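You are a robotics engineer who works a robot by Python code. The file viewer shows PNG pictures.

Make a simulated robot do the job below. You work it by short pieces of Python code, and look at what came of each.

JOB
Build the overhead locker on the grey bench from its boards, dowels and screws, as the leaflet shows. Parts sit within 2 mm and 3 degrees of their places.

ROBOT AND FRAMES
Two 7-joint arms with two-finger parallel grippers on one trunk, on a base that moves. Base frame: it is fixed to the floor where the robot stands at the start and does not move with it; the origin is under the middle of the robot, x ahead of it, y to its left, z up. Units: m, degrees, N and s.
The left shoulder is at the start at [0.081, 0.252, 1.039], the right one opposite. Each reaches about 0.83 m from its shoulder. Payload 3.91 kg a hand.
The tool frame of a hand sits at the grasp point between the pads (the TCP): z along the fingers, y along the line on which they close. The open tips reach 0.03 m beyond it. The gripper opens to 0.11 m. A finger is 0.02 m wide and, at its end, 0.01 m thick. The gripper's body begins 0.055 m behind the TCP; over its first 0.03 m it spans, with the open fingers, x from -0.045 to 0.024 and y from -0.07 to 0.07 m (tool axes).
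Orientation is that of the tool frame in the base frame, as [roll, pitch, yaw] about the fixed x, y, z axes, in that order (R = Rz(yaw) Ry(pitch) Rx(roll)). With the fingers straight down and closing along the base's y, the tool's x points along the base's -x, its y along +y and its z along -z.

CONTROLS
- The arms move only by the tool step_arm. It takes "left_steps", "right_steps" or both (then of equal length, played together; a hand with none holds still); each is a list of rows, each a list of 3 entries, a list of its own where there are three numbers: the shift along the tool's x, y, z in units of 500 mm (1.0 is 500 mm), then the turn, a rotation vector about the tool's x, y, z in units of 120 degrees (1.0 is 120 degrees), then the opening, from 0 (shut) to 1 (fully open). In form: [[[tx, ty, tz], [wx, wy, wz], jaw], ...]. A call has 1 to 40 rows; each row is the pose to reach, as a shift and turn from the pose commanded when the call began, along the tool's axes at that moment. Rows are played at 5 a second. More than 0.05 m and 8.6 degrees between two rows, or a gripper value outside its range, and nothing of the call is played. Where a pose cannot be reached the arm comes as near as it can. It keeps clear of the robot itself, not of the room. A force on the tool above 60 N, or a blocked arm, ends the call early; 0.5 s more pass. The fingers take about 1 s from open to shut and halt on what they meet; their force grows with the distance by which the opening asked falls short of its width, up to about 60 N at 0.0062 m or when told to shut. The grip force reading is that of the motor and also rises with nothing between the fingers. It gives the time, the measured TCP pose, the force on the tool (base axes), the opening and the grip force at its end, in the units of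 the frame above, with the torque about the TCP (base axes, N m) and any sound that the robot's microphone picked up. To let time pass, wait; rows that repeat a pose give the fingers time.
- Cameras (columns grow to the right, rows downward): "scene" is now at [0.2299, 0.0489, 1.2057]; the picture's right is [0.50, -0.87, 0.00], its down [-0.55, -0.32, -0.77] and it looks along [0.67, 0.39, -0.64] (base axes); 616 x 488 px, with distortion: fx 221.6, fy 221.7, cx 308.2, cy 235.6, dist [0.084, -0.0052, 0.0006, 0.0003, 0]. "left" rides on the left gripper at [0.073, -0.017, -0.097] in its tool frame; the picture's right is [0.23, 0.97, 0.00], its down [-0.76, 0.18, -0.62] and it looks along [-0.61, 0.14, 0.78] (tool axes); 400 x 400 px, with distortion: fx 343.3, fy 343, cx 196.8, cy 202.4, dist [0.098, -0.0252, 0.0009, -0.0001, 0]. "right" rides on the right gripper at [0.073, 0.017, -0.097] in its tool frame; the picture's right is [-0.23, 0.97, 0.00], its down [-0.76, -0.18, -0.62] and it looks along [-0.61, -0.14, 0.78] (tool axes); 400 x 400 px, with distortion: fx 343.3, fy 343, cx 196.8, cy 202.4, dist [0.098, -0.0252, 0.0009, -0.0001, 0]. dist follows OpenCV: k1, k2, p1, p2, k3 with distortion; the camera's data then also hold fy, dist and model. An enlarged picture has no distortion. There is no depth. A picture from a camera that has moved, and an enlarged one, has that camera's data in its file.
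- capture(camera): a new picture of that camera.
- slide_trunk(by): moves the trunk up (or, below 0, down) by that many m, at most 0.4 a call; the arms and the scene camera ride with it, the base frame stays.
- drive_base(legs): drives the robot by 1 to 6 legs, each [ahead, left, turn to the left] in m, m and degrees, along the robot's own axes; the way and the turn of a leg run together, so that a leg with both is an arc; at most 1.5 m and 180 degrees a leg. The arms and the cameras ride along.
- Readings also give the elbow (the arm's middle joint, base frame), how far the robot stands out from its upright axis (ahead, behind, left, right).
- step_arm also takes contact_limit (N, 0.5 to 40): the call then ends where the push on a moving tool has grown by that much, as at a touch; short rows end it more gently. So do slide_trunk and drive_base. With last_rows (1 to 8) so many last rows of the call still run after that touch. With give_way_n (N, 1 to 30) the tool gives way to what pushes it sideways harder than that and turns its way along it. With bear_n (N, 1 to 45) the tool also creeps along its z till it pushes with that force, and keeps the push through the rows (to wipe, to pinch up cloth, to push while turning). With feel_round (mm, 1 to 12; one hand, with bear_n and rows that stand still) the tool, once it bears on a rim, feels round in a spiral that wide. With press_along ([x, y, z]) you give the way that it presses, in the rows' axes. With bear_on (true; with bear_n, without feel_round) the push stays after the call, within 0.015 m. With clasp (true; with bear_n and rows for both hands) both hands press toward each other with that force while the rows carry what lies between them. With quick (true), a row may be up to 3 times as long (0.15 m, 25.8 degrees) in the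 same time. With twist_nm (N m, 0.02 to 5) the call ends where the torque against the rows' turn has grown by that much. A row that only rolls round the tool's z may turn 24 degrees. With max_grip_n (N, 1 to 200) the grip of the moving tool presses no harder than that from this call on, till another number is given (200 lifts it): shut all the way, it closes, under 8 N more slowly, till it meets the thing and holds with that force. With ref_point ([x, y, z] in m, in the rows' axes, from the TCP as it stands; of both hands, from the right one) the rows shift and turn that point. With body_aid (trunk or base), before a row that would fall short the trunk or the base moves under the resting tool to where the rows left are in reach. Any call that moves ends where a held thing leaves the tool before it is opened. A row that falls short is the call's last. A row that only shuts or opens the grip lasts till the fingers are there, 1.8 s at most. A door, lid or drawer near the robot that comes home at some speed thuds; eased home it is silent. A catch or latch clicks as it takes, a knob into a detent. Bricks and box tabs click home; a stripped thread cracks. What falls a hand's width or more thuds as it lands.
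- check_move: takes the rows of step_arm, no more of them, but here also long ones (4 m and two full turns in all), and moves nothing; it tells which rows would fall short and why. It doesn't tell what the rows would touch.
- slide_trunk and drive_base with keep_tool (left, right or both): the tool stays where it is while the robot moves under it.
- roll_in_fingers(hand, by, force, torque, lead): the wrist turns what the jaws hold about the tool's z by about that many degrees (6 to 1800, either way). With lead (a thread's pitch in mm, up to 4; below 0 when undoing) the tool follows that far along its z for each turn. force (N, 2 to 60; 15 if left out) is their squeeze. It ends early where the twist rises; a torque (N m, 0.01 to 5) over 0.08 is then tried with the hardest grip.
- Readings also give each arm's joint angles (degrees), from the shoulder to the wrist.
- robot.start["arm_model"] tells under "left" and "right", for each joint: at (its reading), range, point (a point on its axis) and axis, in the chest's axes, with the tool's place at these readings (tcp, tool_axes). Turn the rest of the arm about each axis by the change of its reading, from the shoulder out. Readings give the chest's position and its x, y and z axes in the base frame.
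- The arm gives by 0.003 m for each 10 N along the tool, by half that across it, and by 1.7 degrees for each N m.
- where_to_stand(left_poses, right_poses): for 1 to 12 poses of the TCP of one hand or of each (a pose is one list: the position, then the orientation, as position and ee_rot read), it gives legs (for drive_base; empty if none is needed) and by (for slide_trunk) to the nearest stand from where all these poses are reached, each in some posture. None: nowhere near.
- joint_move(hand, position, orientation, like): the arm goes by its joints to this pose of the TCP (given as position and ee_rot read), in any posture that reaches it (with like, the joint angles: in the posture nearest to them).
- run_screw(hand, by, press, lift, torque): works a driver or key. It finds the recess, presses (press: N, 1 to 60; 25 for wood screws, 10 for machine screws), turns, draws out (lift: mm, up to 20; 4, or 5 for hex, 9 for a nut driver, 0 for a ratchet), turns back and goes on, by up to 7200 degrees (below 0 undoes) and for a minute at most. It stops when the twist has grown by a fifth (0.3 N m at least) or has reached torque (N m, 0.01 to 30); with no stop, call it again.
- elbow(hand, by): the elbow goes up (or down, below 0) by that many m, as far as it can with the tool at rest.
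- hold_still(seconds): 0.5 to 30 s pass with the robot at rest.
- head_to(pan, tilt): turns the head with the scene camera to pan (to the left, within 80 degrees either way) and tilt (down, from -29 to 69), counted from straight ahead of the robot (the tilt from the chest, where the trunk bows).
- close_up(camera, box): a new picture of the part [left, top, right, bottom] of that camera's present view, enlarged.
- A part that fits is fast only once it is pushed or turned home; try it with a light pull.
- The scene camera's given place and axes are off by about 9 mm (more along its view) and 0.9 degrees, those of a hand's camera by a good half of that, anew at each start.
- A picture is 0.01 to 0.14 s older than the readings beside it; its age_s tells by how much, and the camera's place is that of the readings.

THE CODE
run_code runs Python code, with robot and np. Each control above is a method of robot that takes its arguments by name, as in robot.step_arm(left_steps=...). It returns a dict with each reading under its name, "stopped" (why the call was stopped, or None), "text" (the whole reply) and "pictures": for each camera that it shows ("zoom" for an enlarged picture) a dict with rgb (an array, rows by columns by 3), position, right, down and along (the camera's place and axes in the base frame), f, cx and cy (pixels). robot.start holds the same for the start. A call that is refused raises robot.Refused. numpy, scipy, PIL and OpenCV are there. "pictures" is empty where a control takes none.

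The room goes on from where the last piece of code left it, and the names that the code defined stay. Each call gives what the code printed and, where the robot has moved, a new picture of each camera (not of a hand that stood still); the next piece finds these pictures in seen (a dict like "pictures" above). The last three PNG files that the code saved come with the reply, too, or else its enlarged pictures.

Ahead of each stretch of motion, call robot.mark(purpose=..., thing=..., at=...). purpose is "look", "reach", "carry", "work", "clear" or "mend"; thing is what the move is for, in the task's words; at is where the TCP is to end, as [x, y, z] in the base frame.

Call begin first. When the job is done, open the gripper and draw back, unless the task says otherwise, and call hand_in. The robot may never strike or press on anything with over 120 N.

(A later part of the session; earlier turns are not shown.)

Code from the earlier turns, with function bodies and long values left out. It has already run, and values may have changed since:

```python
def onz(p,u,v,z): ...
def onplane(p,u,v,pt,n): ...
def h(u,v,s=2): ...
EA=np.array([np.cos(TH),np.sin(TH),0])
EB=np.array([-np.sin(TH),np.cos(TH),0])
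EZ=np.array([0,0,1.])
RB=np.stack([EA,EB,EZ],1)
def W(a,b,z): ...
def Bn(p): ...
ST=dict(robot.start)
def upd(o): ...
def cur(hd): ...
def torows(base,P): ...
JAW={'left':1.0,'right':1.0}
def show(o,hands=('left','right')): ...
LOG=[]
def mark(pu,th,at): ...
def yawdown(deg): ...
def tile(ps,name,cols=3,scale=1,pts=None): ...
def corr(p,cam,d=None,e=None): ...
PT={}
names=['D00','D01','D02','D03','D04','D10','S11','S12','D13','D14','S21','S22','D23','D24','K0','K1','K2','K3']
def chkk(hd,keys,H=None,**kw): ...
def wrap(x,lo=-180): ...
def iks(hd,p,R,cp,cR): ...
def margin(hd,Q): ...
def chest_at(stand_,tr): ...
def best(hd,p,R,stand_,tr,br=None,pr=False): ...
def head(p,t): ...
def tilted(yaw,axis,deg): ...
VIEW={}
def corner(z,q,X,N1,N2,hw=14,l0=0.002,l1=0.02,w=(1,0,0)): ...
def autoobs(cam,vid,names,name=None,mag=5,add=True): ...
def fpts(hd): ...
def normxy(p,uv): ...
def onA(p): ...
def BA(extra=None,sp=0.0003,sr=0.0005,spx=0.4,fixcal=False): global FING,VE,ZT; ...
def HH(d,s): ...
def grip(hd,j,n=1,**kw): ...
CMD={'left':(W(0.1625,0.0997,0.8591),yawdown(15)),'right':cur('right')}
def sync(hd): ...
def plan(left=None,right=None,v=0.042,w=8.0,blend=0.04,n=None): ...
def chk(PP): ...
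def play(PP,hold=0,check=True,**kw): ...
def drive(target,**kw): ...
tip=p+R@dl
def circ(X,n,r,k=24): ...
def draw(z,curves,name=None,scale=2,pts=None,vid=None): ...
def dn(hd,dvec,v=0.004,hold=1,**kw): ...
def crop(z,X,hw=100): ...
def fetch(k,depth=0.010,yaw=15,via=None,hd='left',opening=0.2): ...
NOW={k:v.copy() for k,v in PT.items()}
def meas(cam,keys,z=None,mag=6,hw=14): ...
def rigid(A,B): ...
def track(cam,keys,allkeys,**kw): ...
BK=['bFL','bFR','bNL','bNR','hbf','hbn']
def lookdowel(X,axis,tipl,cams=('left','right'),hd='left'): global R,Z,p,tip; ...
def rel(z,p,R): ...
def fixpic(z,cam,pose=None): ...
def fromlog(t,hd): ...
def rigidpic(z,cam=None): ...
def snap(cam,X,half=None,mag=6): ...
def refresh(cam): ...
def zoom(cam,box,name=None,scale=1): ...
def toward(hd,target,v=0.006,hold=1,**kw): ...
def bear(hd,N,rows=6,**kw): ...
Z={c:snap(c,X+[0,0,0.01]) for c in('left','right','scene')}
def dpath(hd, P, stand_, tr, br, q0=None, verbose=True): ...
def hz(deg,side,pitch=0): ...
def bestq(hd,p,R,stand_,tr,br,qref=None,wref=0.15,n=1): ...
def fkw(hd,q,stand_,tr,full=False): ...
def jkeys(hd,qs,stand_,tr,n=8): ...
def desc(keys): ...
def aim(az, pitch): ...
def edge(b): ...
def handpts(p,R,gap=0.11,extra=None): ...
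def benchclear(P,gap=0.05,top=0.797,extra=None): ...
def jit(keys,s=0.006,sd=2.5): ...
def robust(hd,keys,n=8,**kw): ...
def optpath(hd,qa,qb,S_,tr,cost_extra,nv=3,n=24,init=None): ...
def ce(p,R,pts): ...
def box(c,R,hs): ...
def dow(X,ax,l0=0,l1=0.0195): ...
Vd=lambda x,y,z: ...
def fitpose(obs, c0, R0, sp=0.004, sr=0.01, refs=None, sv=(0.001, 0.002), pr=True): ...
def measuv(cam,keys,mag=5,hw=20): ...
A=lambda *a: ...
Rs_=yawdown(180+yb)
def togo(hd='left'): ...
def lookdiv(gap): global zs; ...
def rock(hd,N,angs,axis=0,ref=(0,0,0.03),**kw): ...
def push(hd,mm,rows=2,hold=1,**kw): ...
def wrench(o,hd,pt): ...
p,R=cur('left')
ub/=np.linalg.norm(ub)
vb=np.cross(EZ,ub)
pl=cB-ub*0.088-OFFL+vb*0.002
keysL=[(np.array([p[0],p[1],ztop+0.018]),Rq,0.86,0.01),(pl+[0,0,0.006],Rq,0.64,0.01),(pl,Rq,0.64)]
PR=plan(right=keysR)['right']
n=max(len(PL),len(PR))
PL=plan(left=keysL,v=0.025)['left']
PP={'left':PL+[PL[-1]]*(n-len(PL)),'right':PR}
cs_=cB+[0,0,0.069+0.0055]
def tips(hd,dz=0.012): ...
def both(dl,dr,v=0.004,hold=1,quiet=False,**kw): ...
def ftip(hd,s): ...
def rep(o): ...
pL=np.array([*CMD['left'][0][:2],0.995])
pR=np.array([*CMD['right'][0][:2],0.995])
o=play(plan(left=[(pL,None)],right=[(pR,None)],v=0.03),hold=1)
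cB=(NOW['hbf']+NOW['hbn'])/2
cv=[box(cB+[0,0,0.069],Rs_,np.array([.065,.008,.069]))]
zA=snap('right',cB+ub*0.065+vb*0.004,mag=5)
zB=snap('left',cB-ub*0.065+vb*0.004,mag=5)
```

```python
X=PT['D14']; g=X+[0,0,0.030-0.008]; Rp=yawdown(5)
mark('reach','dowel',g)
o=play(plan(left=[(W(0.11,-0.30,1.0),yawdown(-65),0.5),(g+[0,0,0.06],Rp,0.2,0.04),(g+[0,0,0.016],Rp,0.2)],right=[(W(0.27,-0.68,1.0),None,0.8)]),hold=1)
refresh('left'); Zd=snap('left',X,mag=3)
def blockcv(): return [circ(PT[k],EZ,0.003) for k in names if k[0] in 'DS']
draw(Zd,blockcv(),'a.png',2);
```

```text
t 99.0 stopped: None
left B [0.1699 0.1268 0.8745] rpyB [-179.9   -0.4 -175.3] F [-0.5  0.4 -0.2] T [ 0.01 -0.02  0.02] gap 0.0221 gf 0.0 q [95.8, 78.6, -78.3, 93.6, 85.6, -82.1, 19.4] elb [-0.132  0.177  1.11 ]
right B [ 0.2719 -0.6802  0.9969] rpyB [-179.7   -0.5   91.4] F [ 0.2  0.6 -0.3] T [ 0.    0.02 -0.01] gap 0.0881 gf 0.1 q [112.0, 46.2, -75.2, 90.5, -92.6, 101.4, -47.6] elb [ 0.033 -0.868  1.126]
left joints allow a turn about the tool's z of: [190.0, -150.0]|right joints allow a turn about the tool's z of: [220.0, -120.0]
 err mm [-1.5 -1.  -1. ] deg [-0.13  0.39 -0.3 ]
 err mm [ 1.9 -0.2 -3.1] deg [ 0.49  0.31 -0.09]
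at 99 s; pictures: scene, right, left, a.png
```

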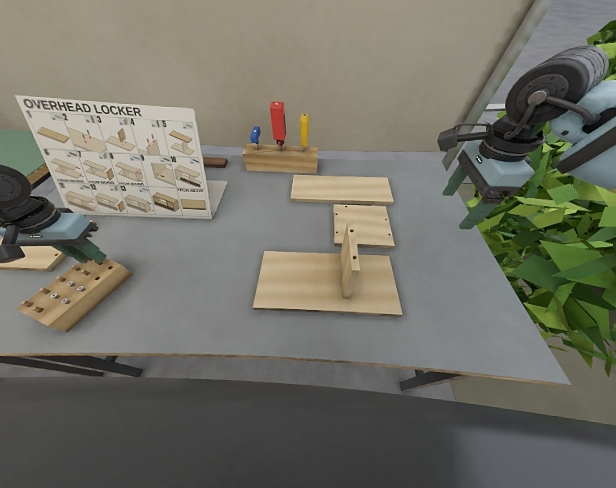

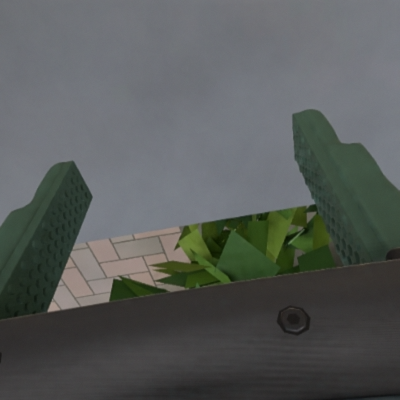

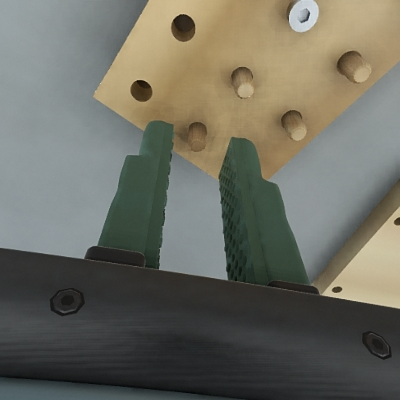

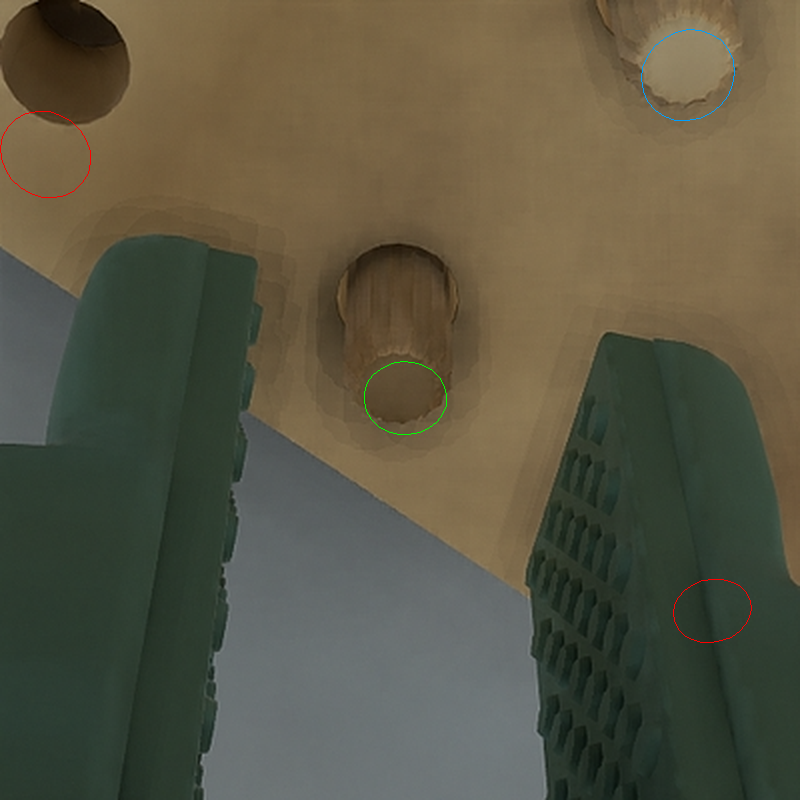

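```python
CMD['right']=(CMD['right'][0]+0.0019*EA-[0,0,0.003],CMD['right'][1])
o=play(plan(left=[(g+0.0007*EB+[0,0,0.0005],None)],v=0.01),hold=1,check=False); o=grip('left',0)
dl=np.array([0,0.0004,cur('left')[0][2]-X[2]+0.030]); print(dl)
ZD=0.9335
Hf=np.array([*NOW['hbf'][:2],ZD]); Hn=np.array([*NOW['hbn'][:2],ZD])
tgt=Hf+[0,0,0.012]-Rp@dl
mark('carry','dowel',tgt-[0,0,0.03])
p0=CMD['left'][0]
o=play(plan(left=[(p0+[0,0,0.06],None,0,0.03),(tgt+[0,0,0.03]+EB*0.05,Rp,0,0.05),(tgt,Rp,0)]),hold=2)
lookdowel(Hf,-EZ,dl,cams=('left','scene'))
```

```text
t 99.7 stopped: None
left B [0.1704 0.1288 0.8591] rpyB [-179.9   -0.5 -175.3] F [-0.3 -1.1 -0.3] T [-0.01 -0.    0.  ] gap 0.0221 gf 0.1 q [94.2, 78.1, -78.8, 92.6, 85.1, -79.9, 19.1] elb [-0.129  0.176  1.108]
left joints allow a turn about the tool's z of: [190.0, -150.0]
 err mm [-1.   0.3 -0.9] deg [-0.14  0.49 -0.3 ]
t 100.7 stopped: None
left B [0.1704 0.1287 0.8592] rpyB [ 180.    -0.5 -174.7] F [-0.3  0.3  0.5] T [0.01 0.   0.02] gap 0.0058 gf 59.9 q [94.1, 78.1, -78.8, 92.6, 85.1, -79.9, 19.6] elb [-0.129  0.176  1.108]
left joints allow a turn about the tool's z of: [190.0, -150.0]
[0.     0.0004 0.0517]
t 105.1 stopped: None
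left B [ 0.2267 -0.4671  0.9975] rpyB [-179.7   -0.2 -175.2] F [-0.  -0.2  0. ] T [-0.02  0.   -0.02] gap 0.0058 gf 59.7 q [115.9, -1.6, -80.7, 72.5, 86.9, -98.5, 78.5] elb [ 0.114 -0.185  1.14 ]
left joints allow a turn about the tool's z of: [250.0, -90.0]
 err mm [ 0.6 -0.1  0.3] deg [-0.32  0.17 -0.2 ]
at 105 s; pictures: scene, left, a.png, b.png
```

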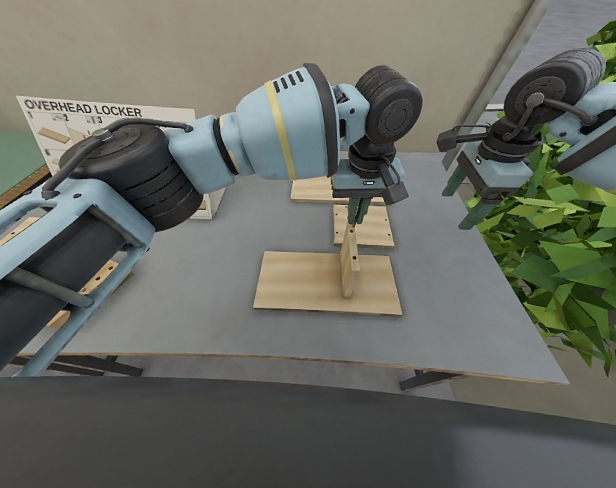

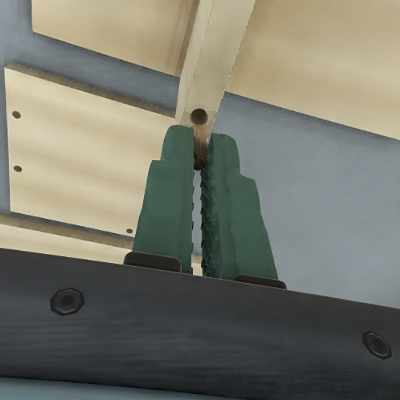

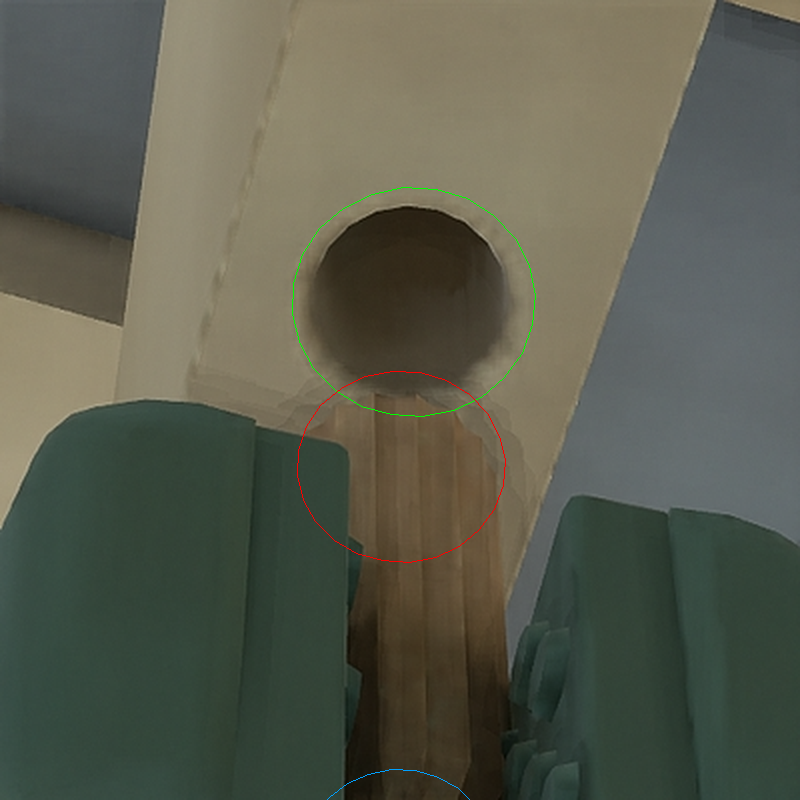

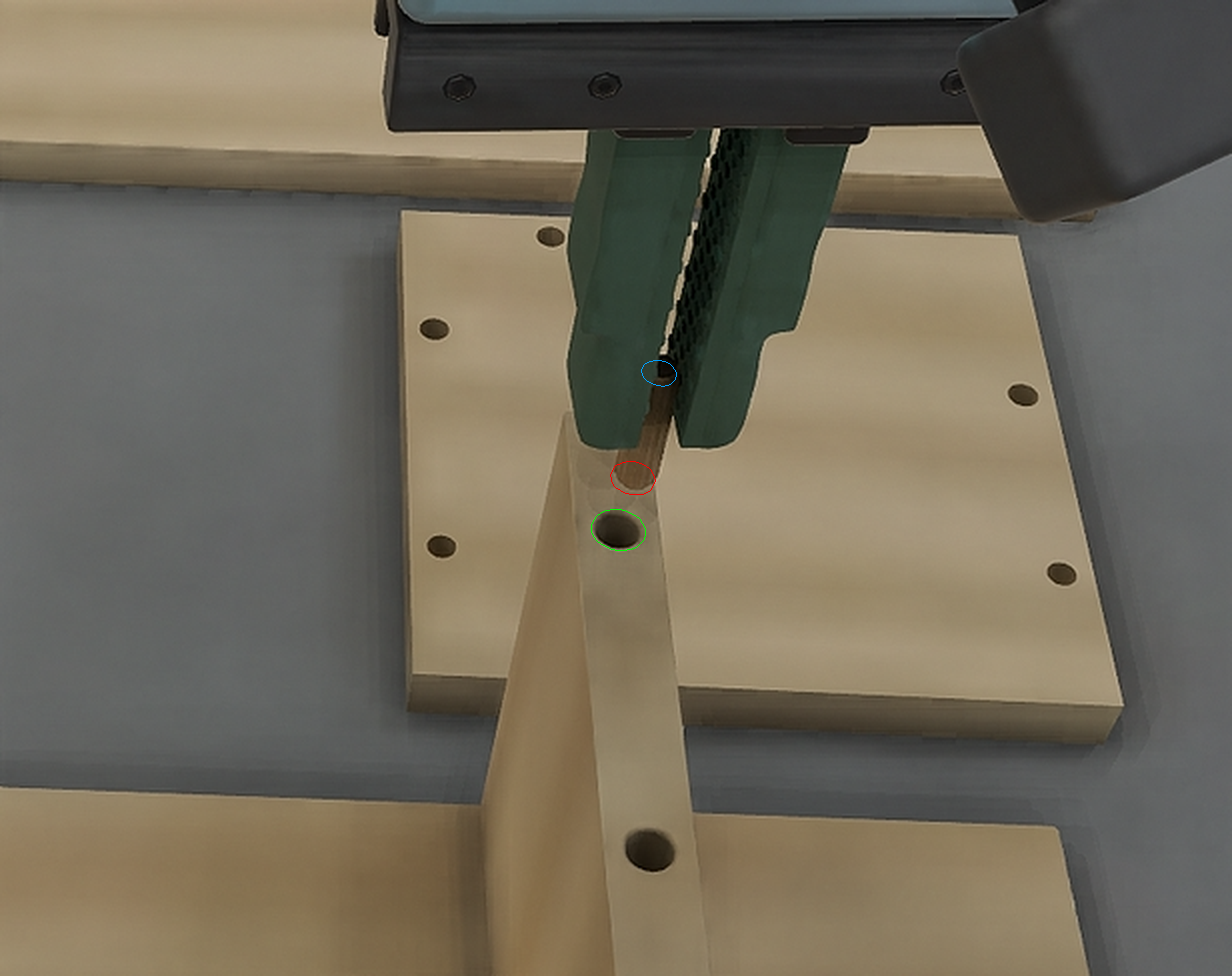

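```python
def aligned(hole_uv,dow_uv,X,axis,s=2,hd='left'):
    q=corr(rigidpic(Z[hd]),hd); axis=np.array(axis,float)
    hl=onplane(q,*h(*hole_uv,s),X,axis); tl=onplane(q,*h(*dow_uv,s),tip-axis*.002,axis); d=hl-tl; dep=(X-tip)@axis; d-=axis*(d@axis)
    print('lateral mm',(d@RB*1e3).round(2),'to mouth',round(dep*1e3,1),'tip in tool',R.T@(tl-p)); return d,dep
def insert(hd,d,dep,axis,depth,Fmax=44,v=0.005):
    axis=np.array(axis,float); p0=cur(hd)[0].copy(); c0=CMD[hd][0].copy()
    def rp(o):
        F=np.array(o[hd+'_contact_force']); x=(cur(hd)[0]-p0)@axis-dep; print('  in %.1f mm'%(x*1e3),'F',(F@RB).round(1),o['stopped']); return x,-F@axis
    def go(keys,v,**kw):
        P=plan(**{hd:keys},v=v)[hd]; o=upd(robot.step_arm(**{hd+'_steps':torows(CMD[hd],P+[P[-1]])},**kw)); CMD[hd]=P[-1][:2]; LOG.append({k:v for k,v in o.items() if k!='pictures'})
        if o['stopped']: sync(hd)
        return o
    o=go([(c0+d+axis*max(dep-0.005,dep*.5),None,None,0.003),(c0+d+axis*(dep+0.007),None)],v); x,F=rp(o)
    if x<0.002 and F>6: print('NOT ENTERED'); return False
    for i in range(6):
        if o['stopped'] or F>Fmax-2.5: break
        k=1/2200 if x>=depth-0.001 else 1/2200+1/2000*min(1,max(0,depth-x)/max((Fmax-F)/2000,1e-4))
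        o=go([(CMD[hd][0]+axis*min(0.018,(Fmax-F)*k),None)],v); x,F=rp(o)
        if x>depth+0.002: break
    return True
d,dep=aligned((408,303),(397,487),Hf,-EZ)
mark('work','dowel',cur('left')[0]+d-[0,0,dep+0.0205])
insert('left',d,dep,-EZ,0.0205)
lookdowel(Hf,-EZ,dl,cams=('left','scene'))
```

```text
lateral mm [-1.23  0.04  0.  ] to mouth 12.3 tip in tool [-0.0009  0.0004  0.0497]
  in 1.6 mm F [ 0.4  0.8 13.1] None
NOT ENTERED
at 107 s; pictures: scene, left, a.png, b.png
```

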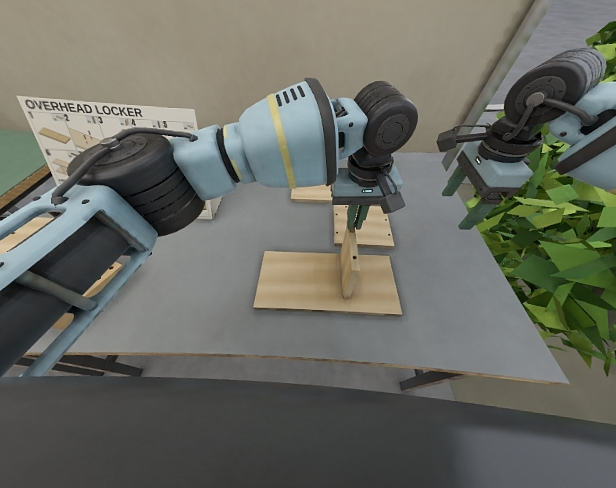

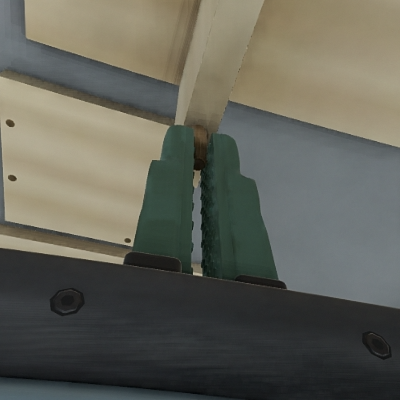

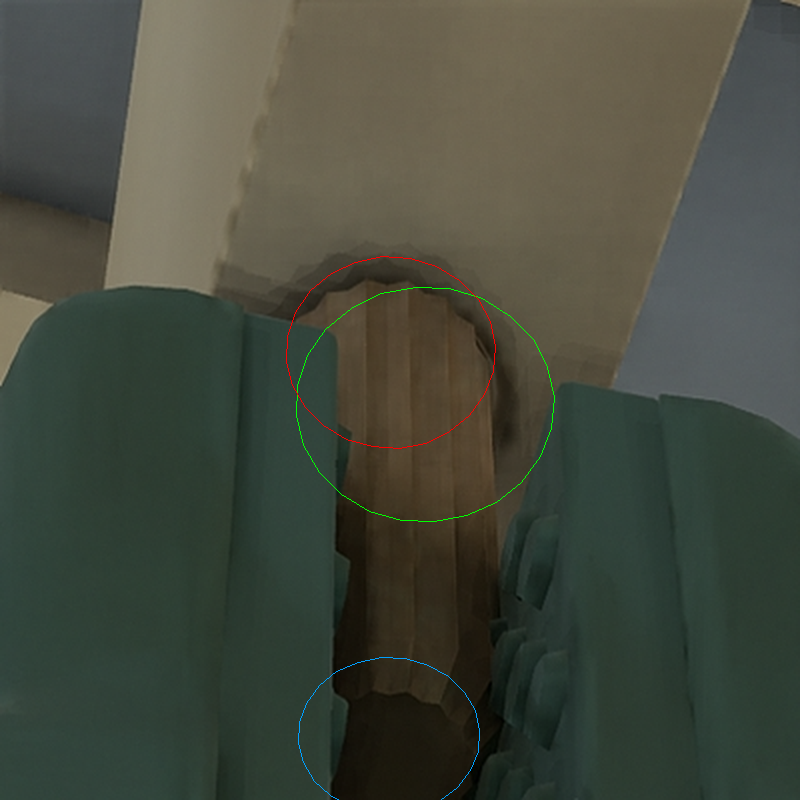

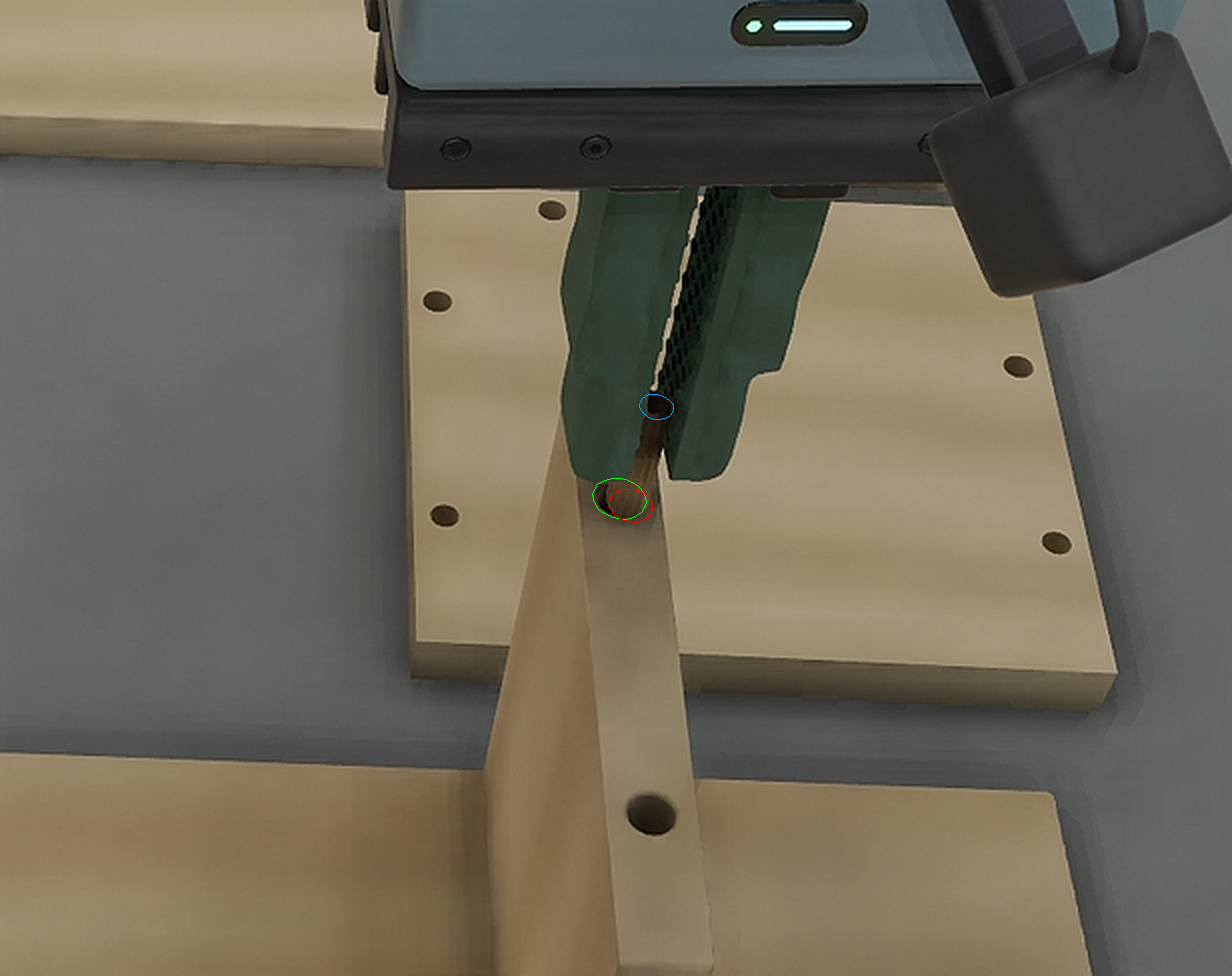

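```python
print(Bn(cur('left')[0]),Bn(CMD['left'][0]))
q=corr(rigidpic(Z['left']),'left'); tl=onz(q,*h(386,376),ZD+0.002); print('tip vs hole',(tl-Hf)@RB*1e3)
d=Hf-tl; d[2]=0; d=d*0.9-0.0002*EB
o=play(plan(left=[(CMD['left'][0]+d*0.7+[0,0,0.004],None,None,0.001),(CMD['left'][0]+d,None)],v=0.003),hold=1,check=False)
print('tip depth',(ZD-(cur('left')[0][2]-dl[2]))*1e3)
```

```text
[ 0.2243 -0.4687  0.9836] [ 0.2249 -0.4669  0.9778]
tip vs hole [-1.6801 -2.0893  2.    ]
t 107.9 stopped: None
left B [ 0.2246 -0.4684  0.9835] rpyB [-179.7   -0.3 -174.9] F [-2.5 -0.2 12.2] T [-0.01  0.15  0.01] gap 0.0058 gf 60.4 q [114.2, -1.4, -81.2, 72.9, 85.8, -97.6, 78.8] elb [ 0.112 -0.181  1.132]
left joints allow a turn about the tool's z of: [250.0, -90.0]
 err mm [-1.8 -3.2  5.7] deg [-0.33  0.27  0.1 ]
tip depth 1.666562931478266
at 108 s; pictures: scene
```

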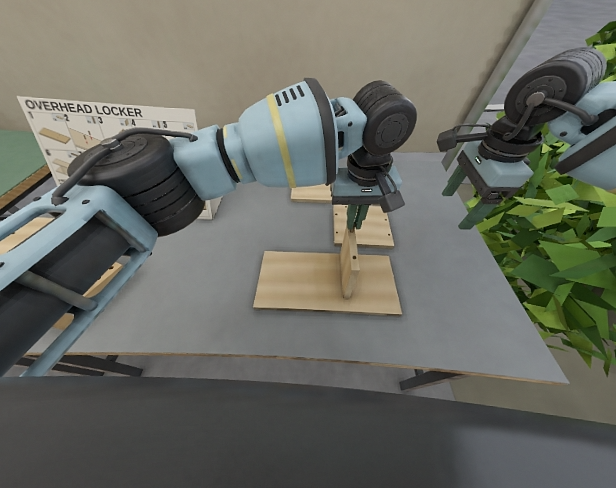

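```python
def feel(hd,N,mm=3,rows=2,**kw):
    o=upd(robot.step_arm(**{hd+'_steps':[[[0,0,0],[0,0,0],JAW[hd]]]*rows},bear_n=N,feel_round=mm,**kw)); show(o,(hd,))
    p,R=cur(hd); F=np.array(o[hd+'_contact_force']); CMD[hd]=(p-F*0.00045,CMD[hd][1]); return o
o=feel('left',42,4)
print('tip depth',(ZD-(cur('left')[0][2]-dl[2]))*1e3)
```

```text
t 113.2 stopped: stopped in row 2 (left hand): it sank and bears again, or is held from two sides; the commanded pose is now the measured one
left B [ 0.2255 -0.4687  0.9651] rpyB [ 179.6    2.5 -174.8] F [-0.6 -1.2  1.4] T [-0.08 -0.04  0.05] gap 0.0058 gf 59.9 q [112.7, -1.4, -82.5, 74.6, 81.9, -96.3, 80.3] elb [ 0.114 -0.182  1.122]
left joints allow a turn about the tool's z of: [250.0, -90.0]|the left tool went since the first touch: [0.0017, 0.0012, -0.0181]|stopped in row 2 (left hand): it sank and bears again, or is held from two sides; the commanded pose is now the measured one
tip depth 20.066562931478348
at 113 s; pictures: scene, left
```

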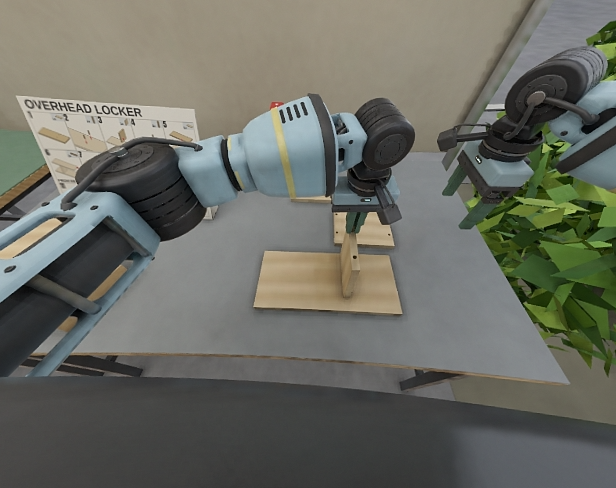

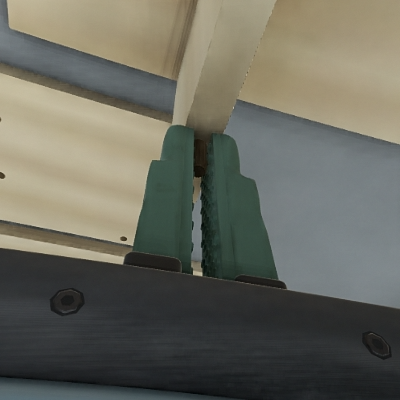

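```python
sync('left'); o=grip('left',0.15)
p=cur('left')[0]
o=play(plan(left=[(np.array([p[0],p[1],ZD+0.03+0.022]),Rp)],v=0.02),hold=1,check=False)
def lookstand(X,axis,L,cams=('left','scene')):
    global Z
    for c in cams: refresh(c)
    Z={c:snap(c,X+np.array(axis)*L/2) for c in cams}
    cv=[circ(X,axis,0.004),circ(X+np.array(axis)*L,axis,0.003)]
    tile([draw(crop(z,X+np.array(axis)*L/2,50),cv,None,6) if c=='scene' else draw(z,cv,None,1.5) for c,z in Z.items() if z is not None],'a.png',3)
lookstand(Hf,EZ,0.0105)
```

```text
t 113.7 stopped: None
left B [ 0.2278 -0.466   0.9643] rpyB [ 179.6    2.5 -174.6] F [ 0.1  0.4 -0.2] T [0.04 0.01 0.01] gap 0.0168 gf 0.0 q [112.6, -1.4, -82.5, 74.4, 81.8, -96.3, 80.2] elb [ 0.114 -0.182  1.122]
left joints allow a turn about the tool's z of: [250.0, -90.0]
t 114.5 stopped: None
left B [ 0.2312 -0.4659  0.9849] rpyB [ 179.9   -0.1 -175.3] F [-0.1 -0.2 -0.4] T [-0.01 -0.03 -0.01] gap 0.0171 gf 0.0 q [113.9, -1.7, -80.2, 71.8, 84.6, -98.7, 77.6] elb [ 0.113 -0.185  1.131]
left joints allow a turn about the tool's z of: [250.0, -100.0]
 err mm [ 3.4  0.1 -0.6] deg [ 0.09  0.11 -0.3 ]
at 115 s; pictures: scene, left, a.png
```

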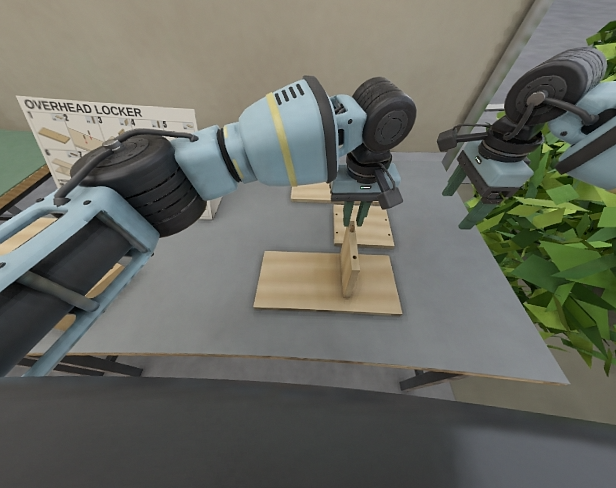

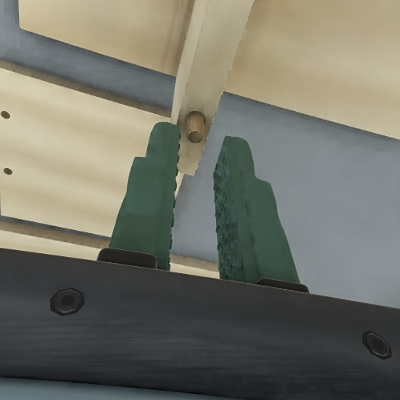

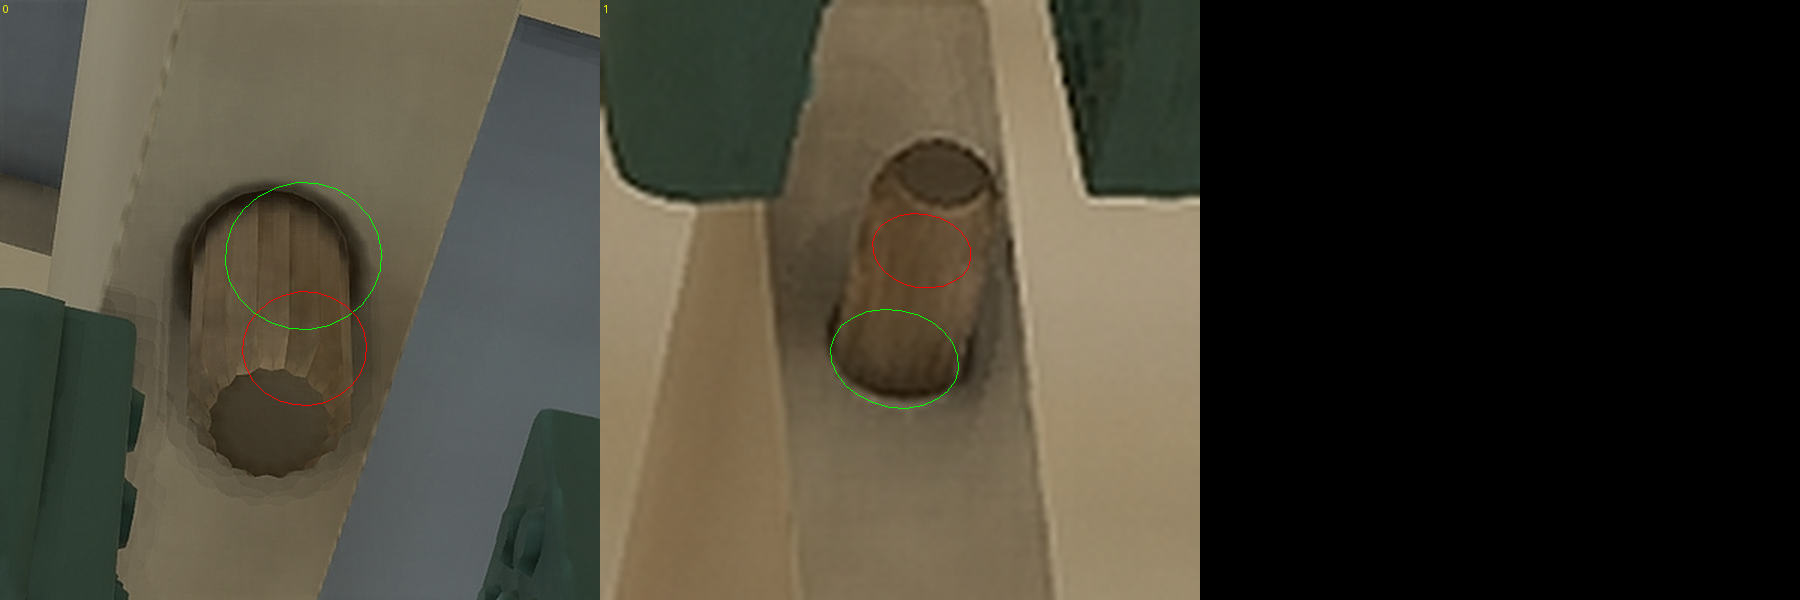

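```python
q=corr(rigidpic(Z['left']),'left'); Xd=onz(q,*h(270,264,1.5),ZD); print(Bn(Xd))
CMD['left']=(CMD['left'][0]+0.003*EA,CMD['left'][1])
def thumb(hd,Xbase,axis,Fmax=50,L0=0.017,Rt=None):
    # press with the shut fingertips on a dowel's end ; axis = way in
    axis=np.array(axis,float); Rt=CMD[hd][1] if Rt is None else Rt
    def out(): p,R=cur(hd); return (Xbase-(p+R[:,2]*0.03))@axis
    def go(t):
        P=plan(**{hd:[(t,Rt,0)]},v=0.005)[hd]; o=upd(robot.step_arm(**{hd+'_steps':torows(CMD[hd],P+[P[-1]])})); CMD[hd]=P[-1][:2]; JAW[hd]=0
        if o['stopped']: sync(hd)
        F=np.array(o[hd+'_contact_force']); print('  out %.1f'%(out()*1e3),'F',(F@RB).round(1),'gap',o[hd+'_finger_gap'],o['stopped']); return o,-F@axis
    o,F=go(Xbase-Rt[:,2]*0.03-axis*(L0-0.016))
    for i in range(4):
        if o['stopped'] or F>Fmax-3: break
        o,F=go(CMD[hd][0]+axis*min(0.012,(Fmax-F)/2200+0.5*max(0,out()-0.010)))
    return o
t=np.array([Xd[0],Xd[1],CMD['left'][0][2]])
o=play(plan(left=[(t,None,0)],n=2),check=False)
mark('work','dowel',Xd+[0,0,0.04])
o=thumb('left',Xd,-EZ)
```

```text
[ 0.2271 -0.4682  0.9335]
t 115.2 stopped: None
left B [ 0.2267 -0.4657  0.9834] rpyB [ 179.8   -0.1 -174.8] F [ 0.   0.  -0.6] T [-0.01 -0.   -0.04] gap 0.0 gf 45.4 q [113.8, -1.7, -80.2, 72.6, 84.5, -98.8, 78.7] elb [ 0.113 -0.185  1.131]
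left joints allow a turn about the tool's z of: [250.0, -90.0]
 err mm [-0.3  2.5 -2.1] deg [0.19 0.12 0.2 ]
  out 14.0 F [ 0.4  3.2 32.9] gap 0.0 None
  out 11.2 F [ 0.1  4.3 42. ] gap 0.0 None
  out 10.3 F [-0.5  5.1 48.4] gap 0.0 None
at 118 s; pictures: scene, left
```

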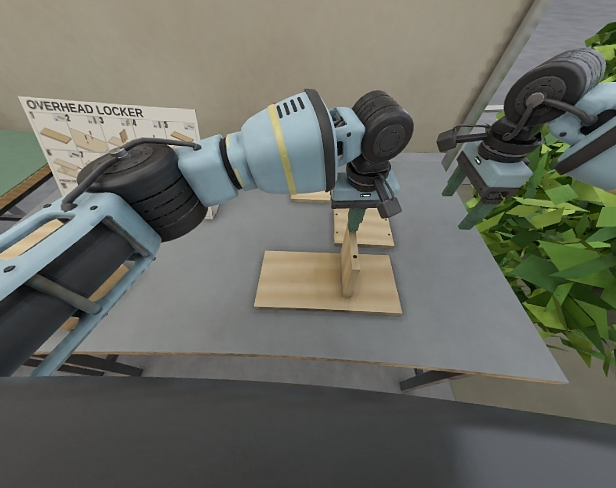

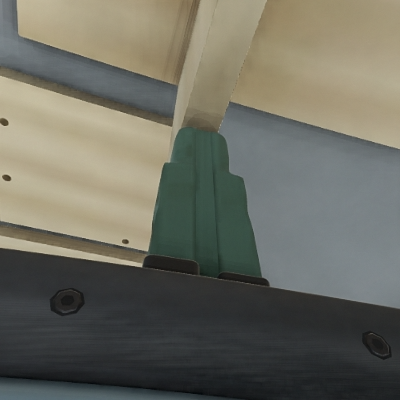

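```python
z1=cur('left')[0][2]; o=push('left',3.3); print(o['left_contact_force'],'sank',(z1-cur('left')[0][2])*1e3,o['stopped'])
if o['stopped']: sync('left')
mark('clear','dowel',Xd+[0,0,0.06])
o=play(plan(left=[(Xd+[0,0,0.03+0.028],Rp,0.2)],v=0.03),hold=1,check=False)
lookstand(Xd,EZ,0.0105)
```

```text
[-3.5, 3.3, 54.7] sank 0.0 None
t 120.0 stopped: None
left B [ 0.226  -0.4677  0.991 ] rpyB [ 179.8    0.  -174.8] F [-0.4 -0.2 -0.7] T [-0.03 -0.   -0.01] gap 0.022 gf 0.0 q [114.3, -1.8, -79.9, 72.8, 85.0, -99.1, 79.0] elb [ 0.111 -0.183  1.137]
left joints allow a turn about the tool's z of: [250.0, -90.0]
 err mm [-1.1  0.5 -0.5] deg [0.2  0.02 0.2 ]
at 120 s; pictures: scene, left, a.png
```

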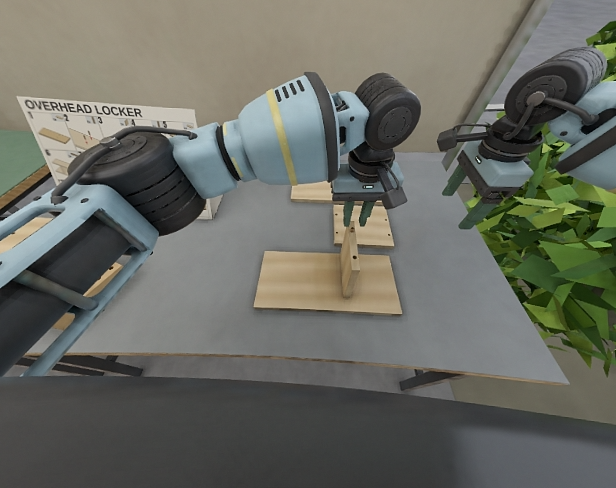

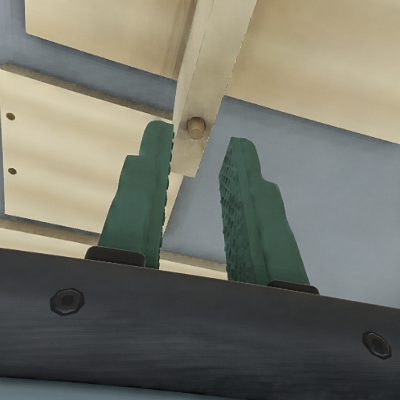

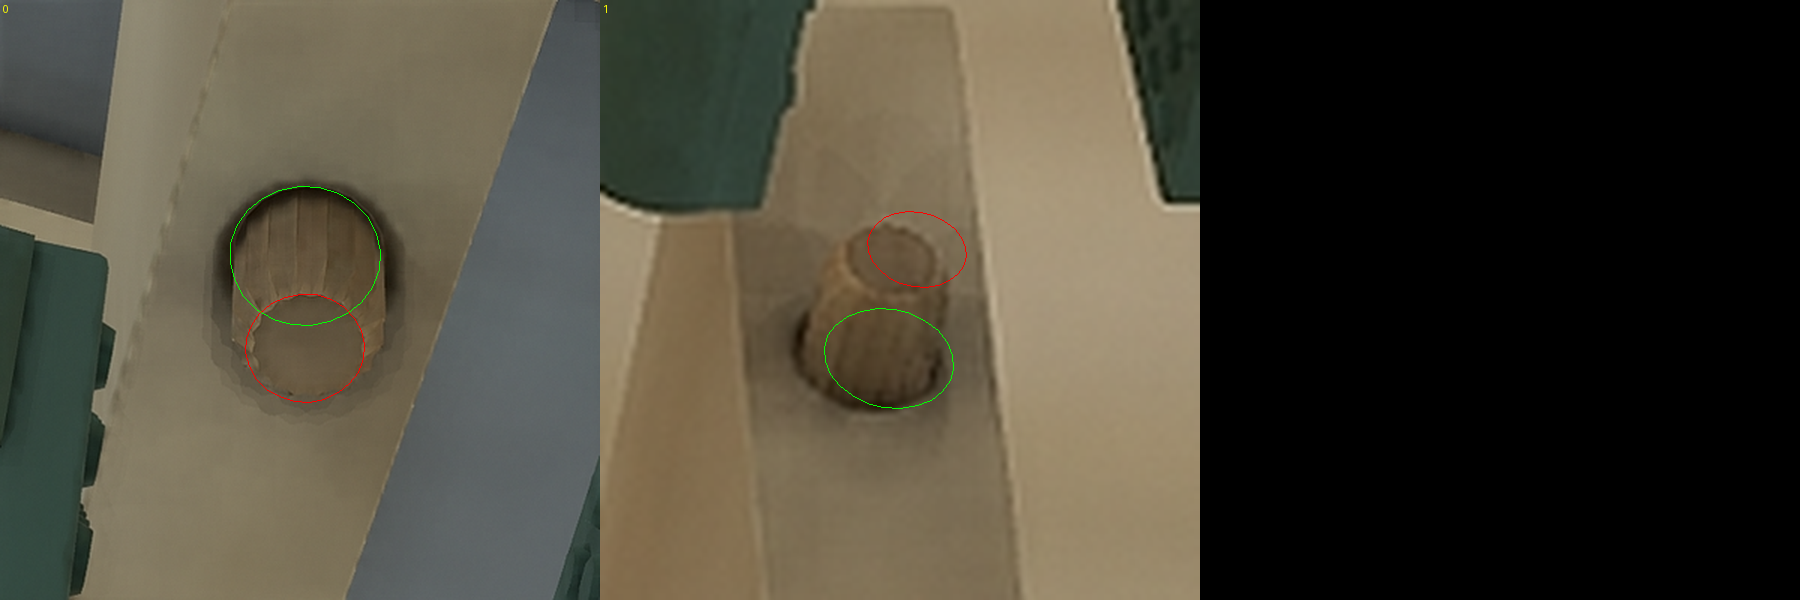

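```python
X=PT['D13']; g=X+[0,0,0.030-0.008]+0.0005*EB
mark('reach','dowel',g)
o=play(plan(left=[(W(0.22,-0.42,1.01),None,0.2,0.04),(g+[0,0,0.06],Rp,0.2,0.04),(g+[0,0,0.012],Rp,0.2,0.004),(g,Rp,0.2)]),hold=2)
o=grip('left',0)
dl=np.array([0,0.0004,cur('left')[0][2]-X[2]+0.029]); print(dl)
refresh('scene'); track('scene',['bFL','bFR','bNL','bNR'],BK)
Hf=np.array([*NOW['hbf'][:2],ZD]); Hn=np.array([*NOW['hbn'][:2],ZD])
tgt=Hn+[0,0,0.011]-Rp@dl
mark('carry','dowel',tgt-[0,0,0.025])
p0=CMD['left'][0]
o=play(plan(left=[(p0+[0,0,0.06],None,0,0.03),(tgt+[0,0,0.03]+EB*0.05,Rp,0,0.05),(tgt,Rp,0)]),hold=2)
lookdowel(Hn,-EZ,dl,cams=('left','scene'))
```

```text
t 124.2 stopped: None
left B [0.1399 0.1386 0.8603] rpyB [ 179.8   -0.1 -174.8] F [-0.   0.3  0.9] T [ 0.02  0.03 -0.03] gap 0.022 gf 0.1 q [89.1, 83.7, -75.4, 97.8, 85.3, -78.1, 19.2] elb [-0.16   0.183  1.116]
left joints allow a turn about the tool's z of: [190.0, -150.0]
 err mm [-2.6  0.3 -1.2] deg [0.19 0.12 0.2 ]
t 125.0 stopped: None
left B [0.1399 0.1385 0.8605] rpyB [ 179.9    0.  -174.8] F [-0.6 -0.4  0.5] T [0.07 0.01 0.  ] gap 0.0059 gf 60.3 q [89.1, 83.7, -75.4, 97.8, 85.3, -78.1, 19.2] elb [-0.16   0.183  1.116]
left joints allow a turn about the tool's z of: [190.0, -150.0]
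[0.     0.0004 0.05  ]
['bFL', 'bFR', 'bNL', 'bNR'] turn 0.04 shift [ 1.  -0.5  0. ] res 0.42
t 129.4 stopped: None
left B [ 0.156  -0.4672  0.9909] rpyB [ 179.8   -0.1 -174.8] F [-0.1 -0.2 -0.5] T [-0.02 -0.02  0.  ] gap 0.0059 gf 60.0 q [115.4, 1.7, -82.6, 89.7, 89.3, -97.5, 92.8] elb [ 0.113 -0.165  1.144]
left joints allow a turn about the tool's z of: [260.0, -80.0]
 err mm [-1.1  2.1 -3.6] deg [0.19 0.12 0.2 ]
at 129 s; pictures: scene, left, a.png, b.png
```

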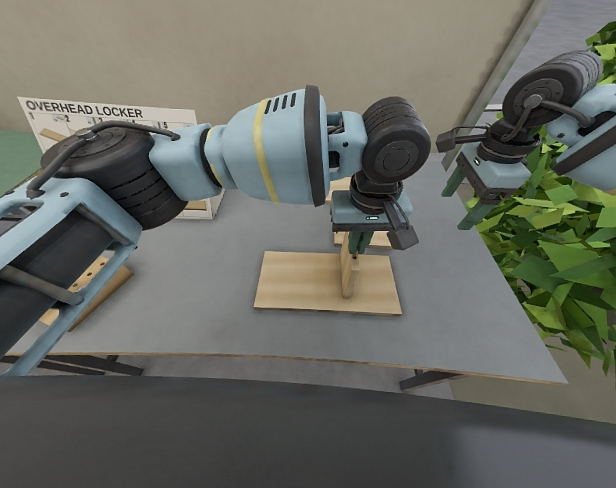

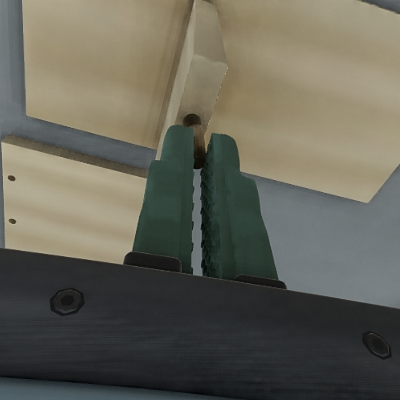

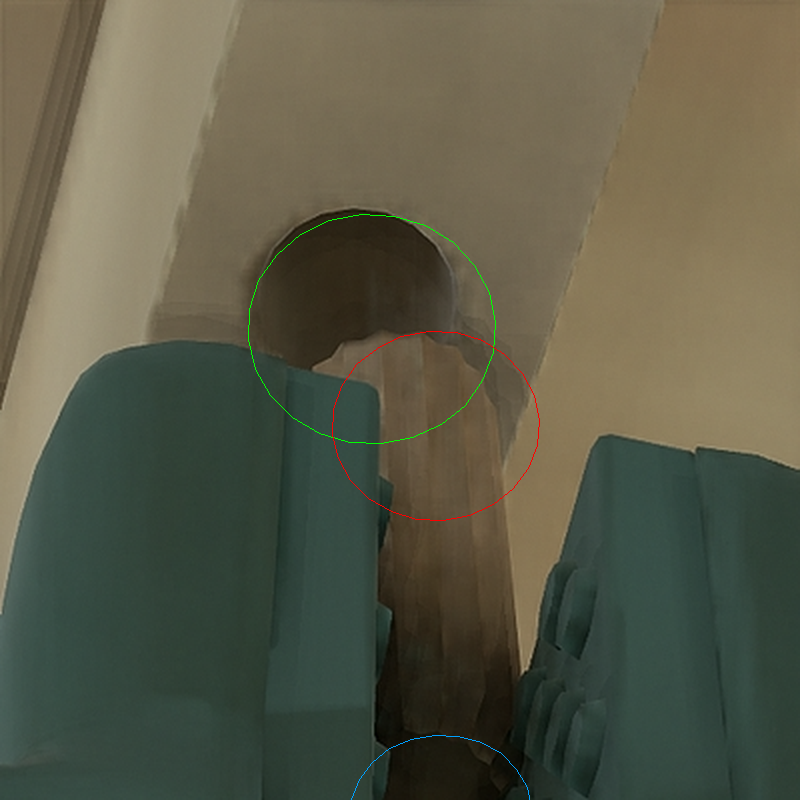

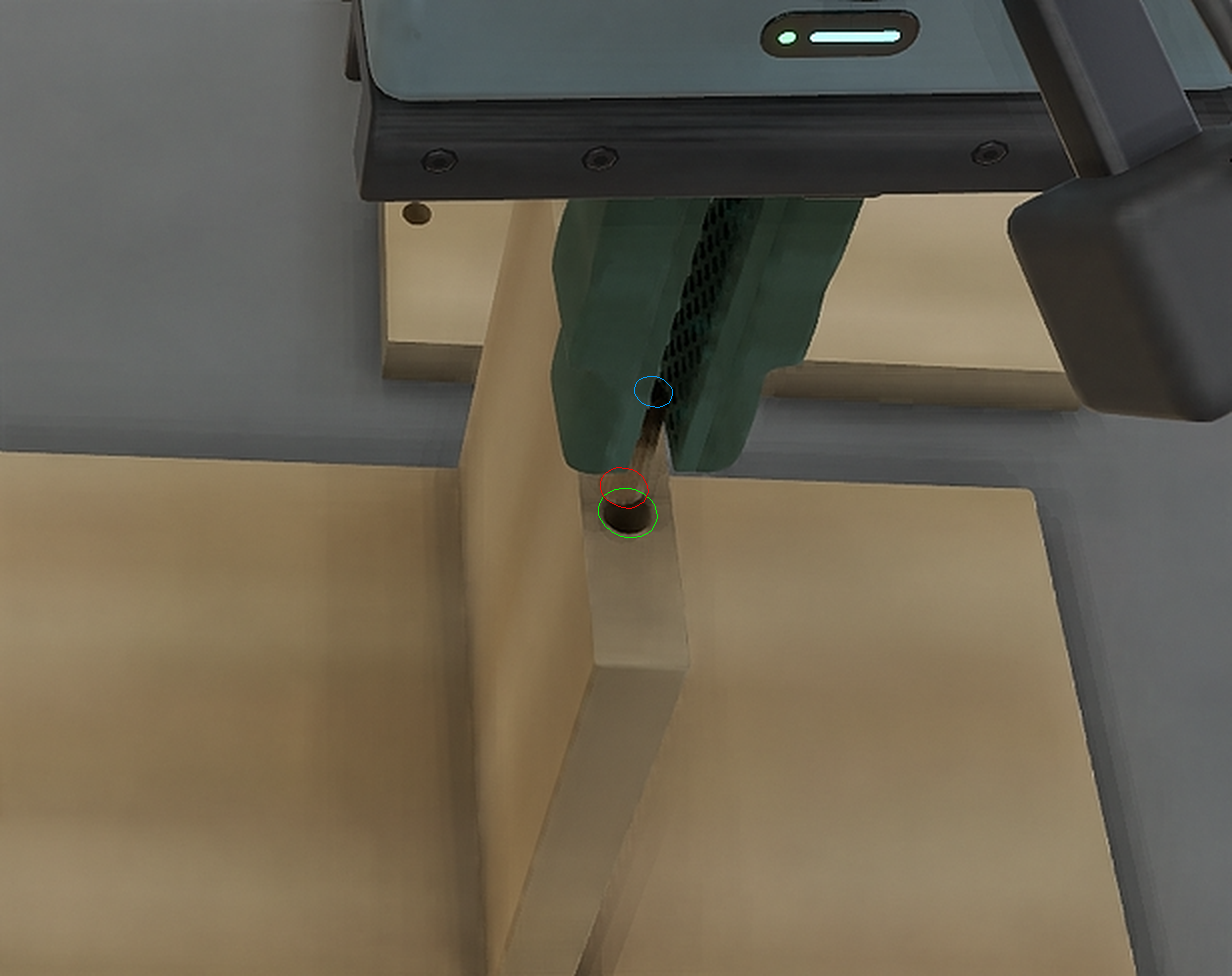

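```python
def insert(hd,d,dep,axis,Fgrip=27,stand_off=0.003):
    axis=np.array(axis,float); p0=cur(hd)[0].copy(); mouth=p0+d+axis*dep
    def rp(o):
        F=np.array(o[hd+'_contact_force']); e=cur(hd)[0]-mouth; x=e@axis; print('  in %.1f mm'%(x*1e3),'lat',((e-axis*x)@RB*1e3).round(1),'F',(F@RB).round(1),o['stopped']); return x,-F@axis,e-axis*x
    def go(t,v,hold=1,**kw):
        P=plan(**{hd:[(t,None)]},v=v)[hd]; o=upd(robot.step_arm(**{hd+'_steps':torows(CMD[hd],P+[P[-1]]*hold)},**kw)); CMD[hd]=P[-1][:2]; LOG.append({k:v for k,v in o.items() if k!='pictures'})
        if o['stopped']: sync(hd)
        return o
    err=p0-CMD[hd][0]
    o=go(mouth-axis*stand_off-0.4*err,0.005,hold=2); x,F,e=rp(o)
    o=go(CMD[hd][0]-0.8*e+axis*(-x+0.005),0.004); x,F,e=rp(o)
    if x<0.0022 and F>5: print('NOT ENTERED'); return False
    o=go(CMD[hd][0]+axis*(Fgrip-F)*(1/2200+1/2200)*0.92,0.005); x,F,e=rp(o)
    return True
d,dep=aligned((352,308),(405,428),Hn,-EZ)
mark('work','dowel',cur('left')[0]+d-[0,0,dep+0.012])
ok=insert('left',d,dep,-EZ)
```

```text
lateral mm [ 0.11 -2.2   0.  ] to mouth 7.4 tip in tool [-0.0003 -0.0006  0.048 ]
  in -2.6 mm lat [-0.2  0.6  0. ] F [ 0.3 -0.4  0.3] None
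  in 2.0 mm lat [-0.7  0.3  0. ] F [-0.7  0.6  6.7] None
NOT ENTERED
at 131 s; pictures: scene, left
```

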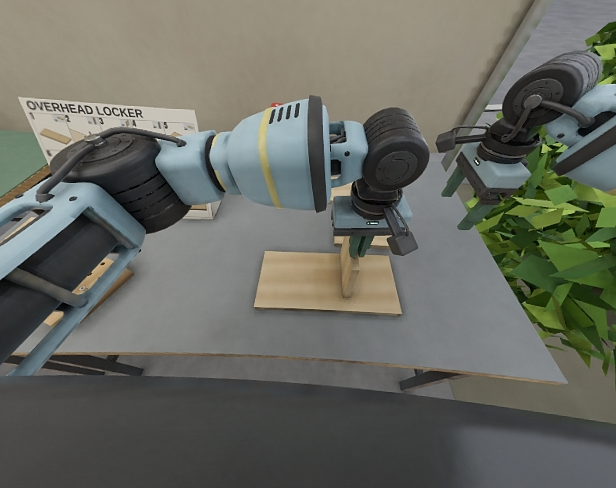

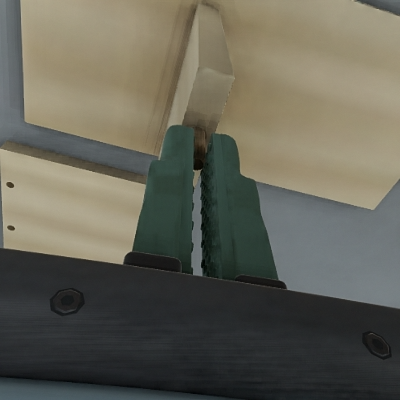

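```python
lookdowel(Hn,-EZ,dl,cams=('left','scene'))
tile([draw(Z['left'],[],None,2),draw(crop(Z['scene'],Hn,50),[],None,8)],'c.png',2)
import os; os.remove('a.png'); os.remove('b.png')
```

```text
at 131 s; pictures: c.png
```

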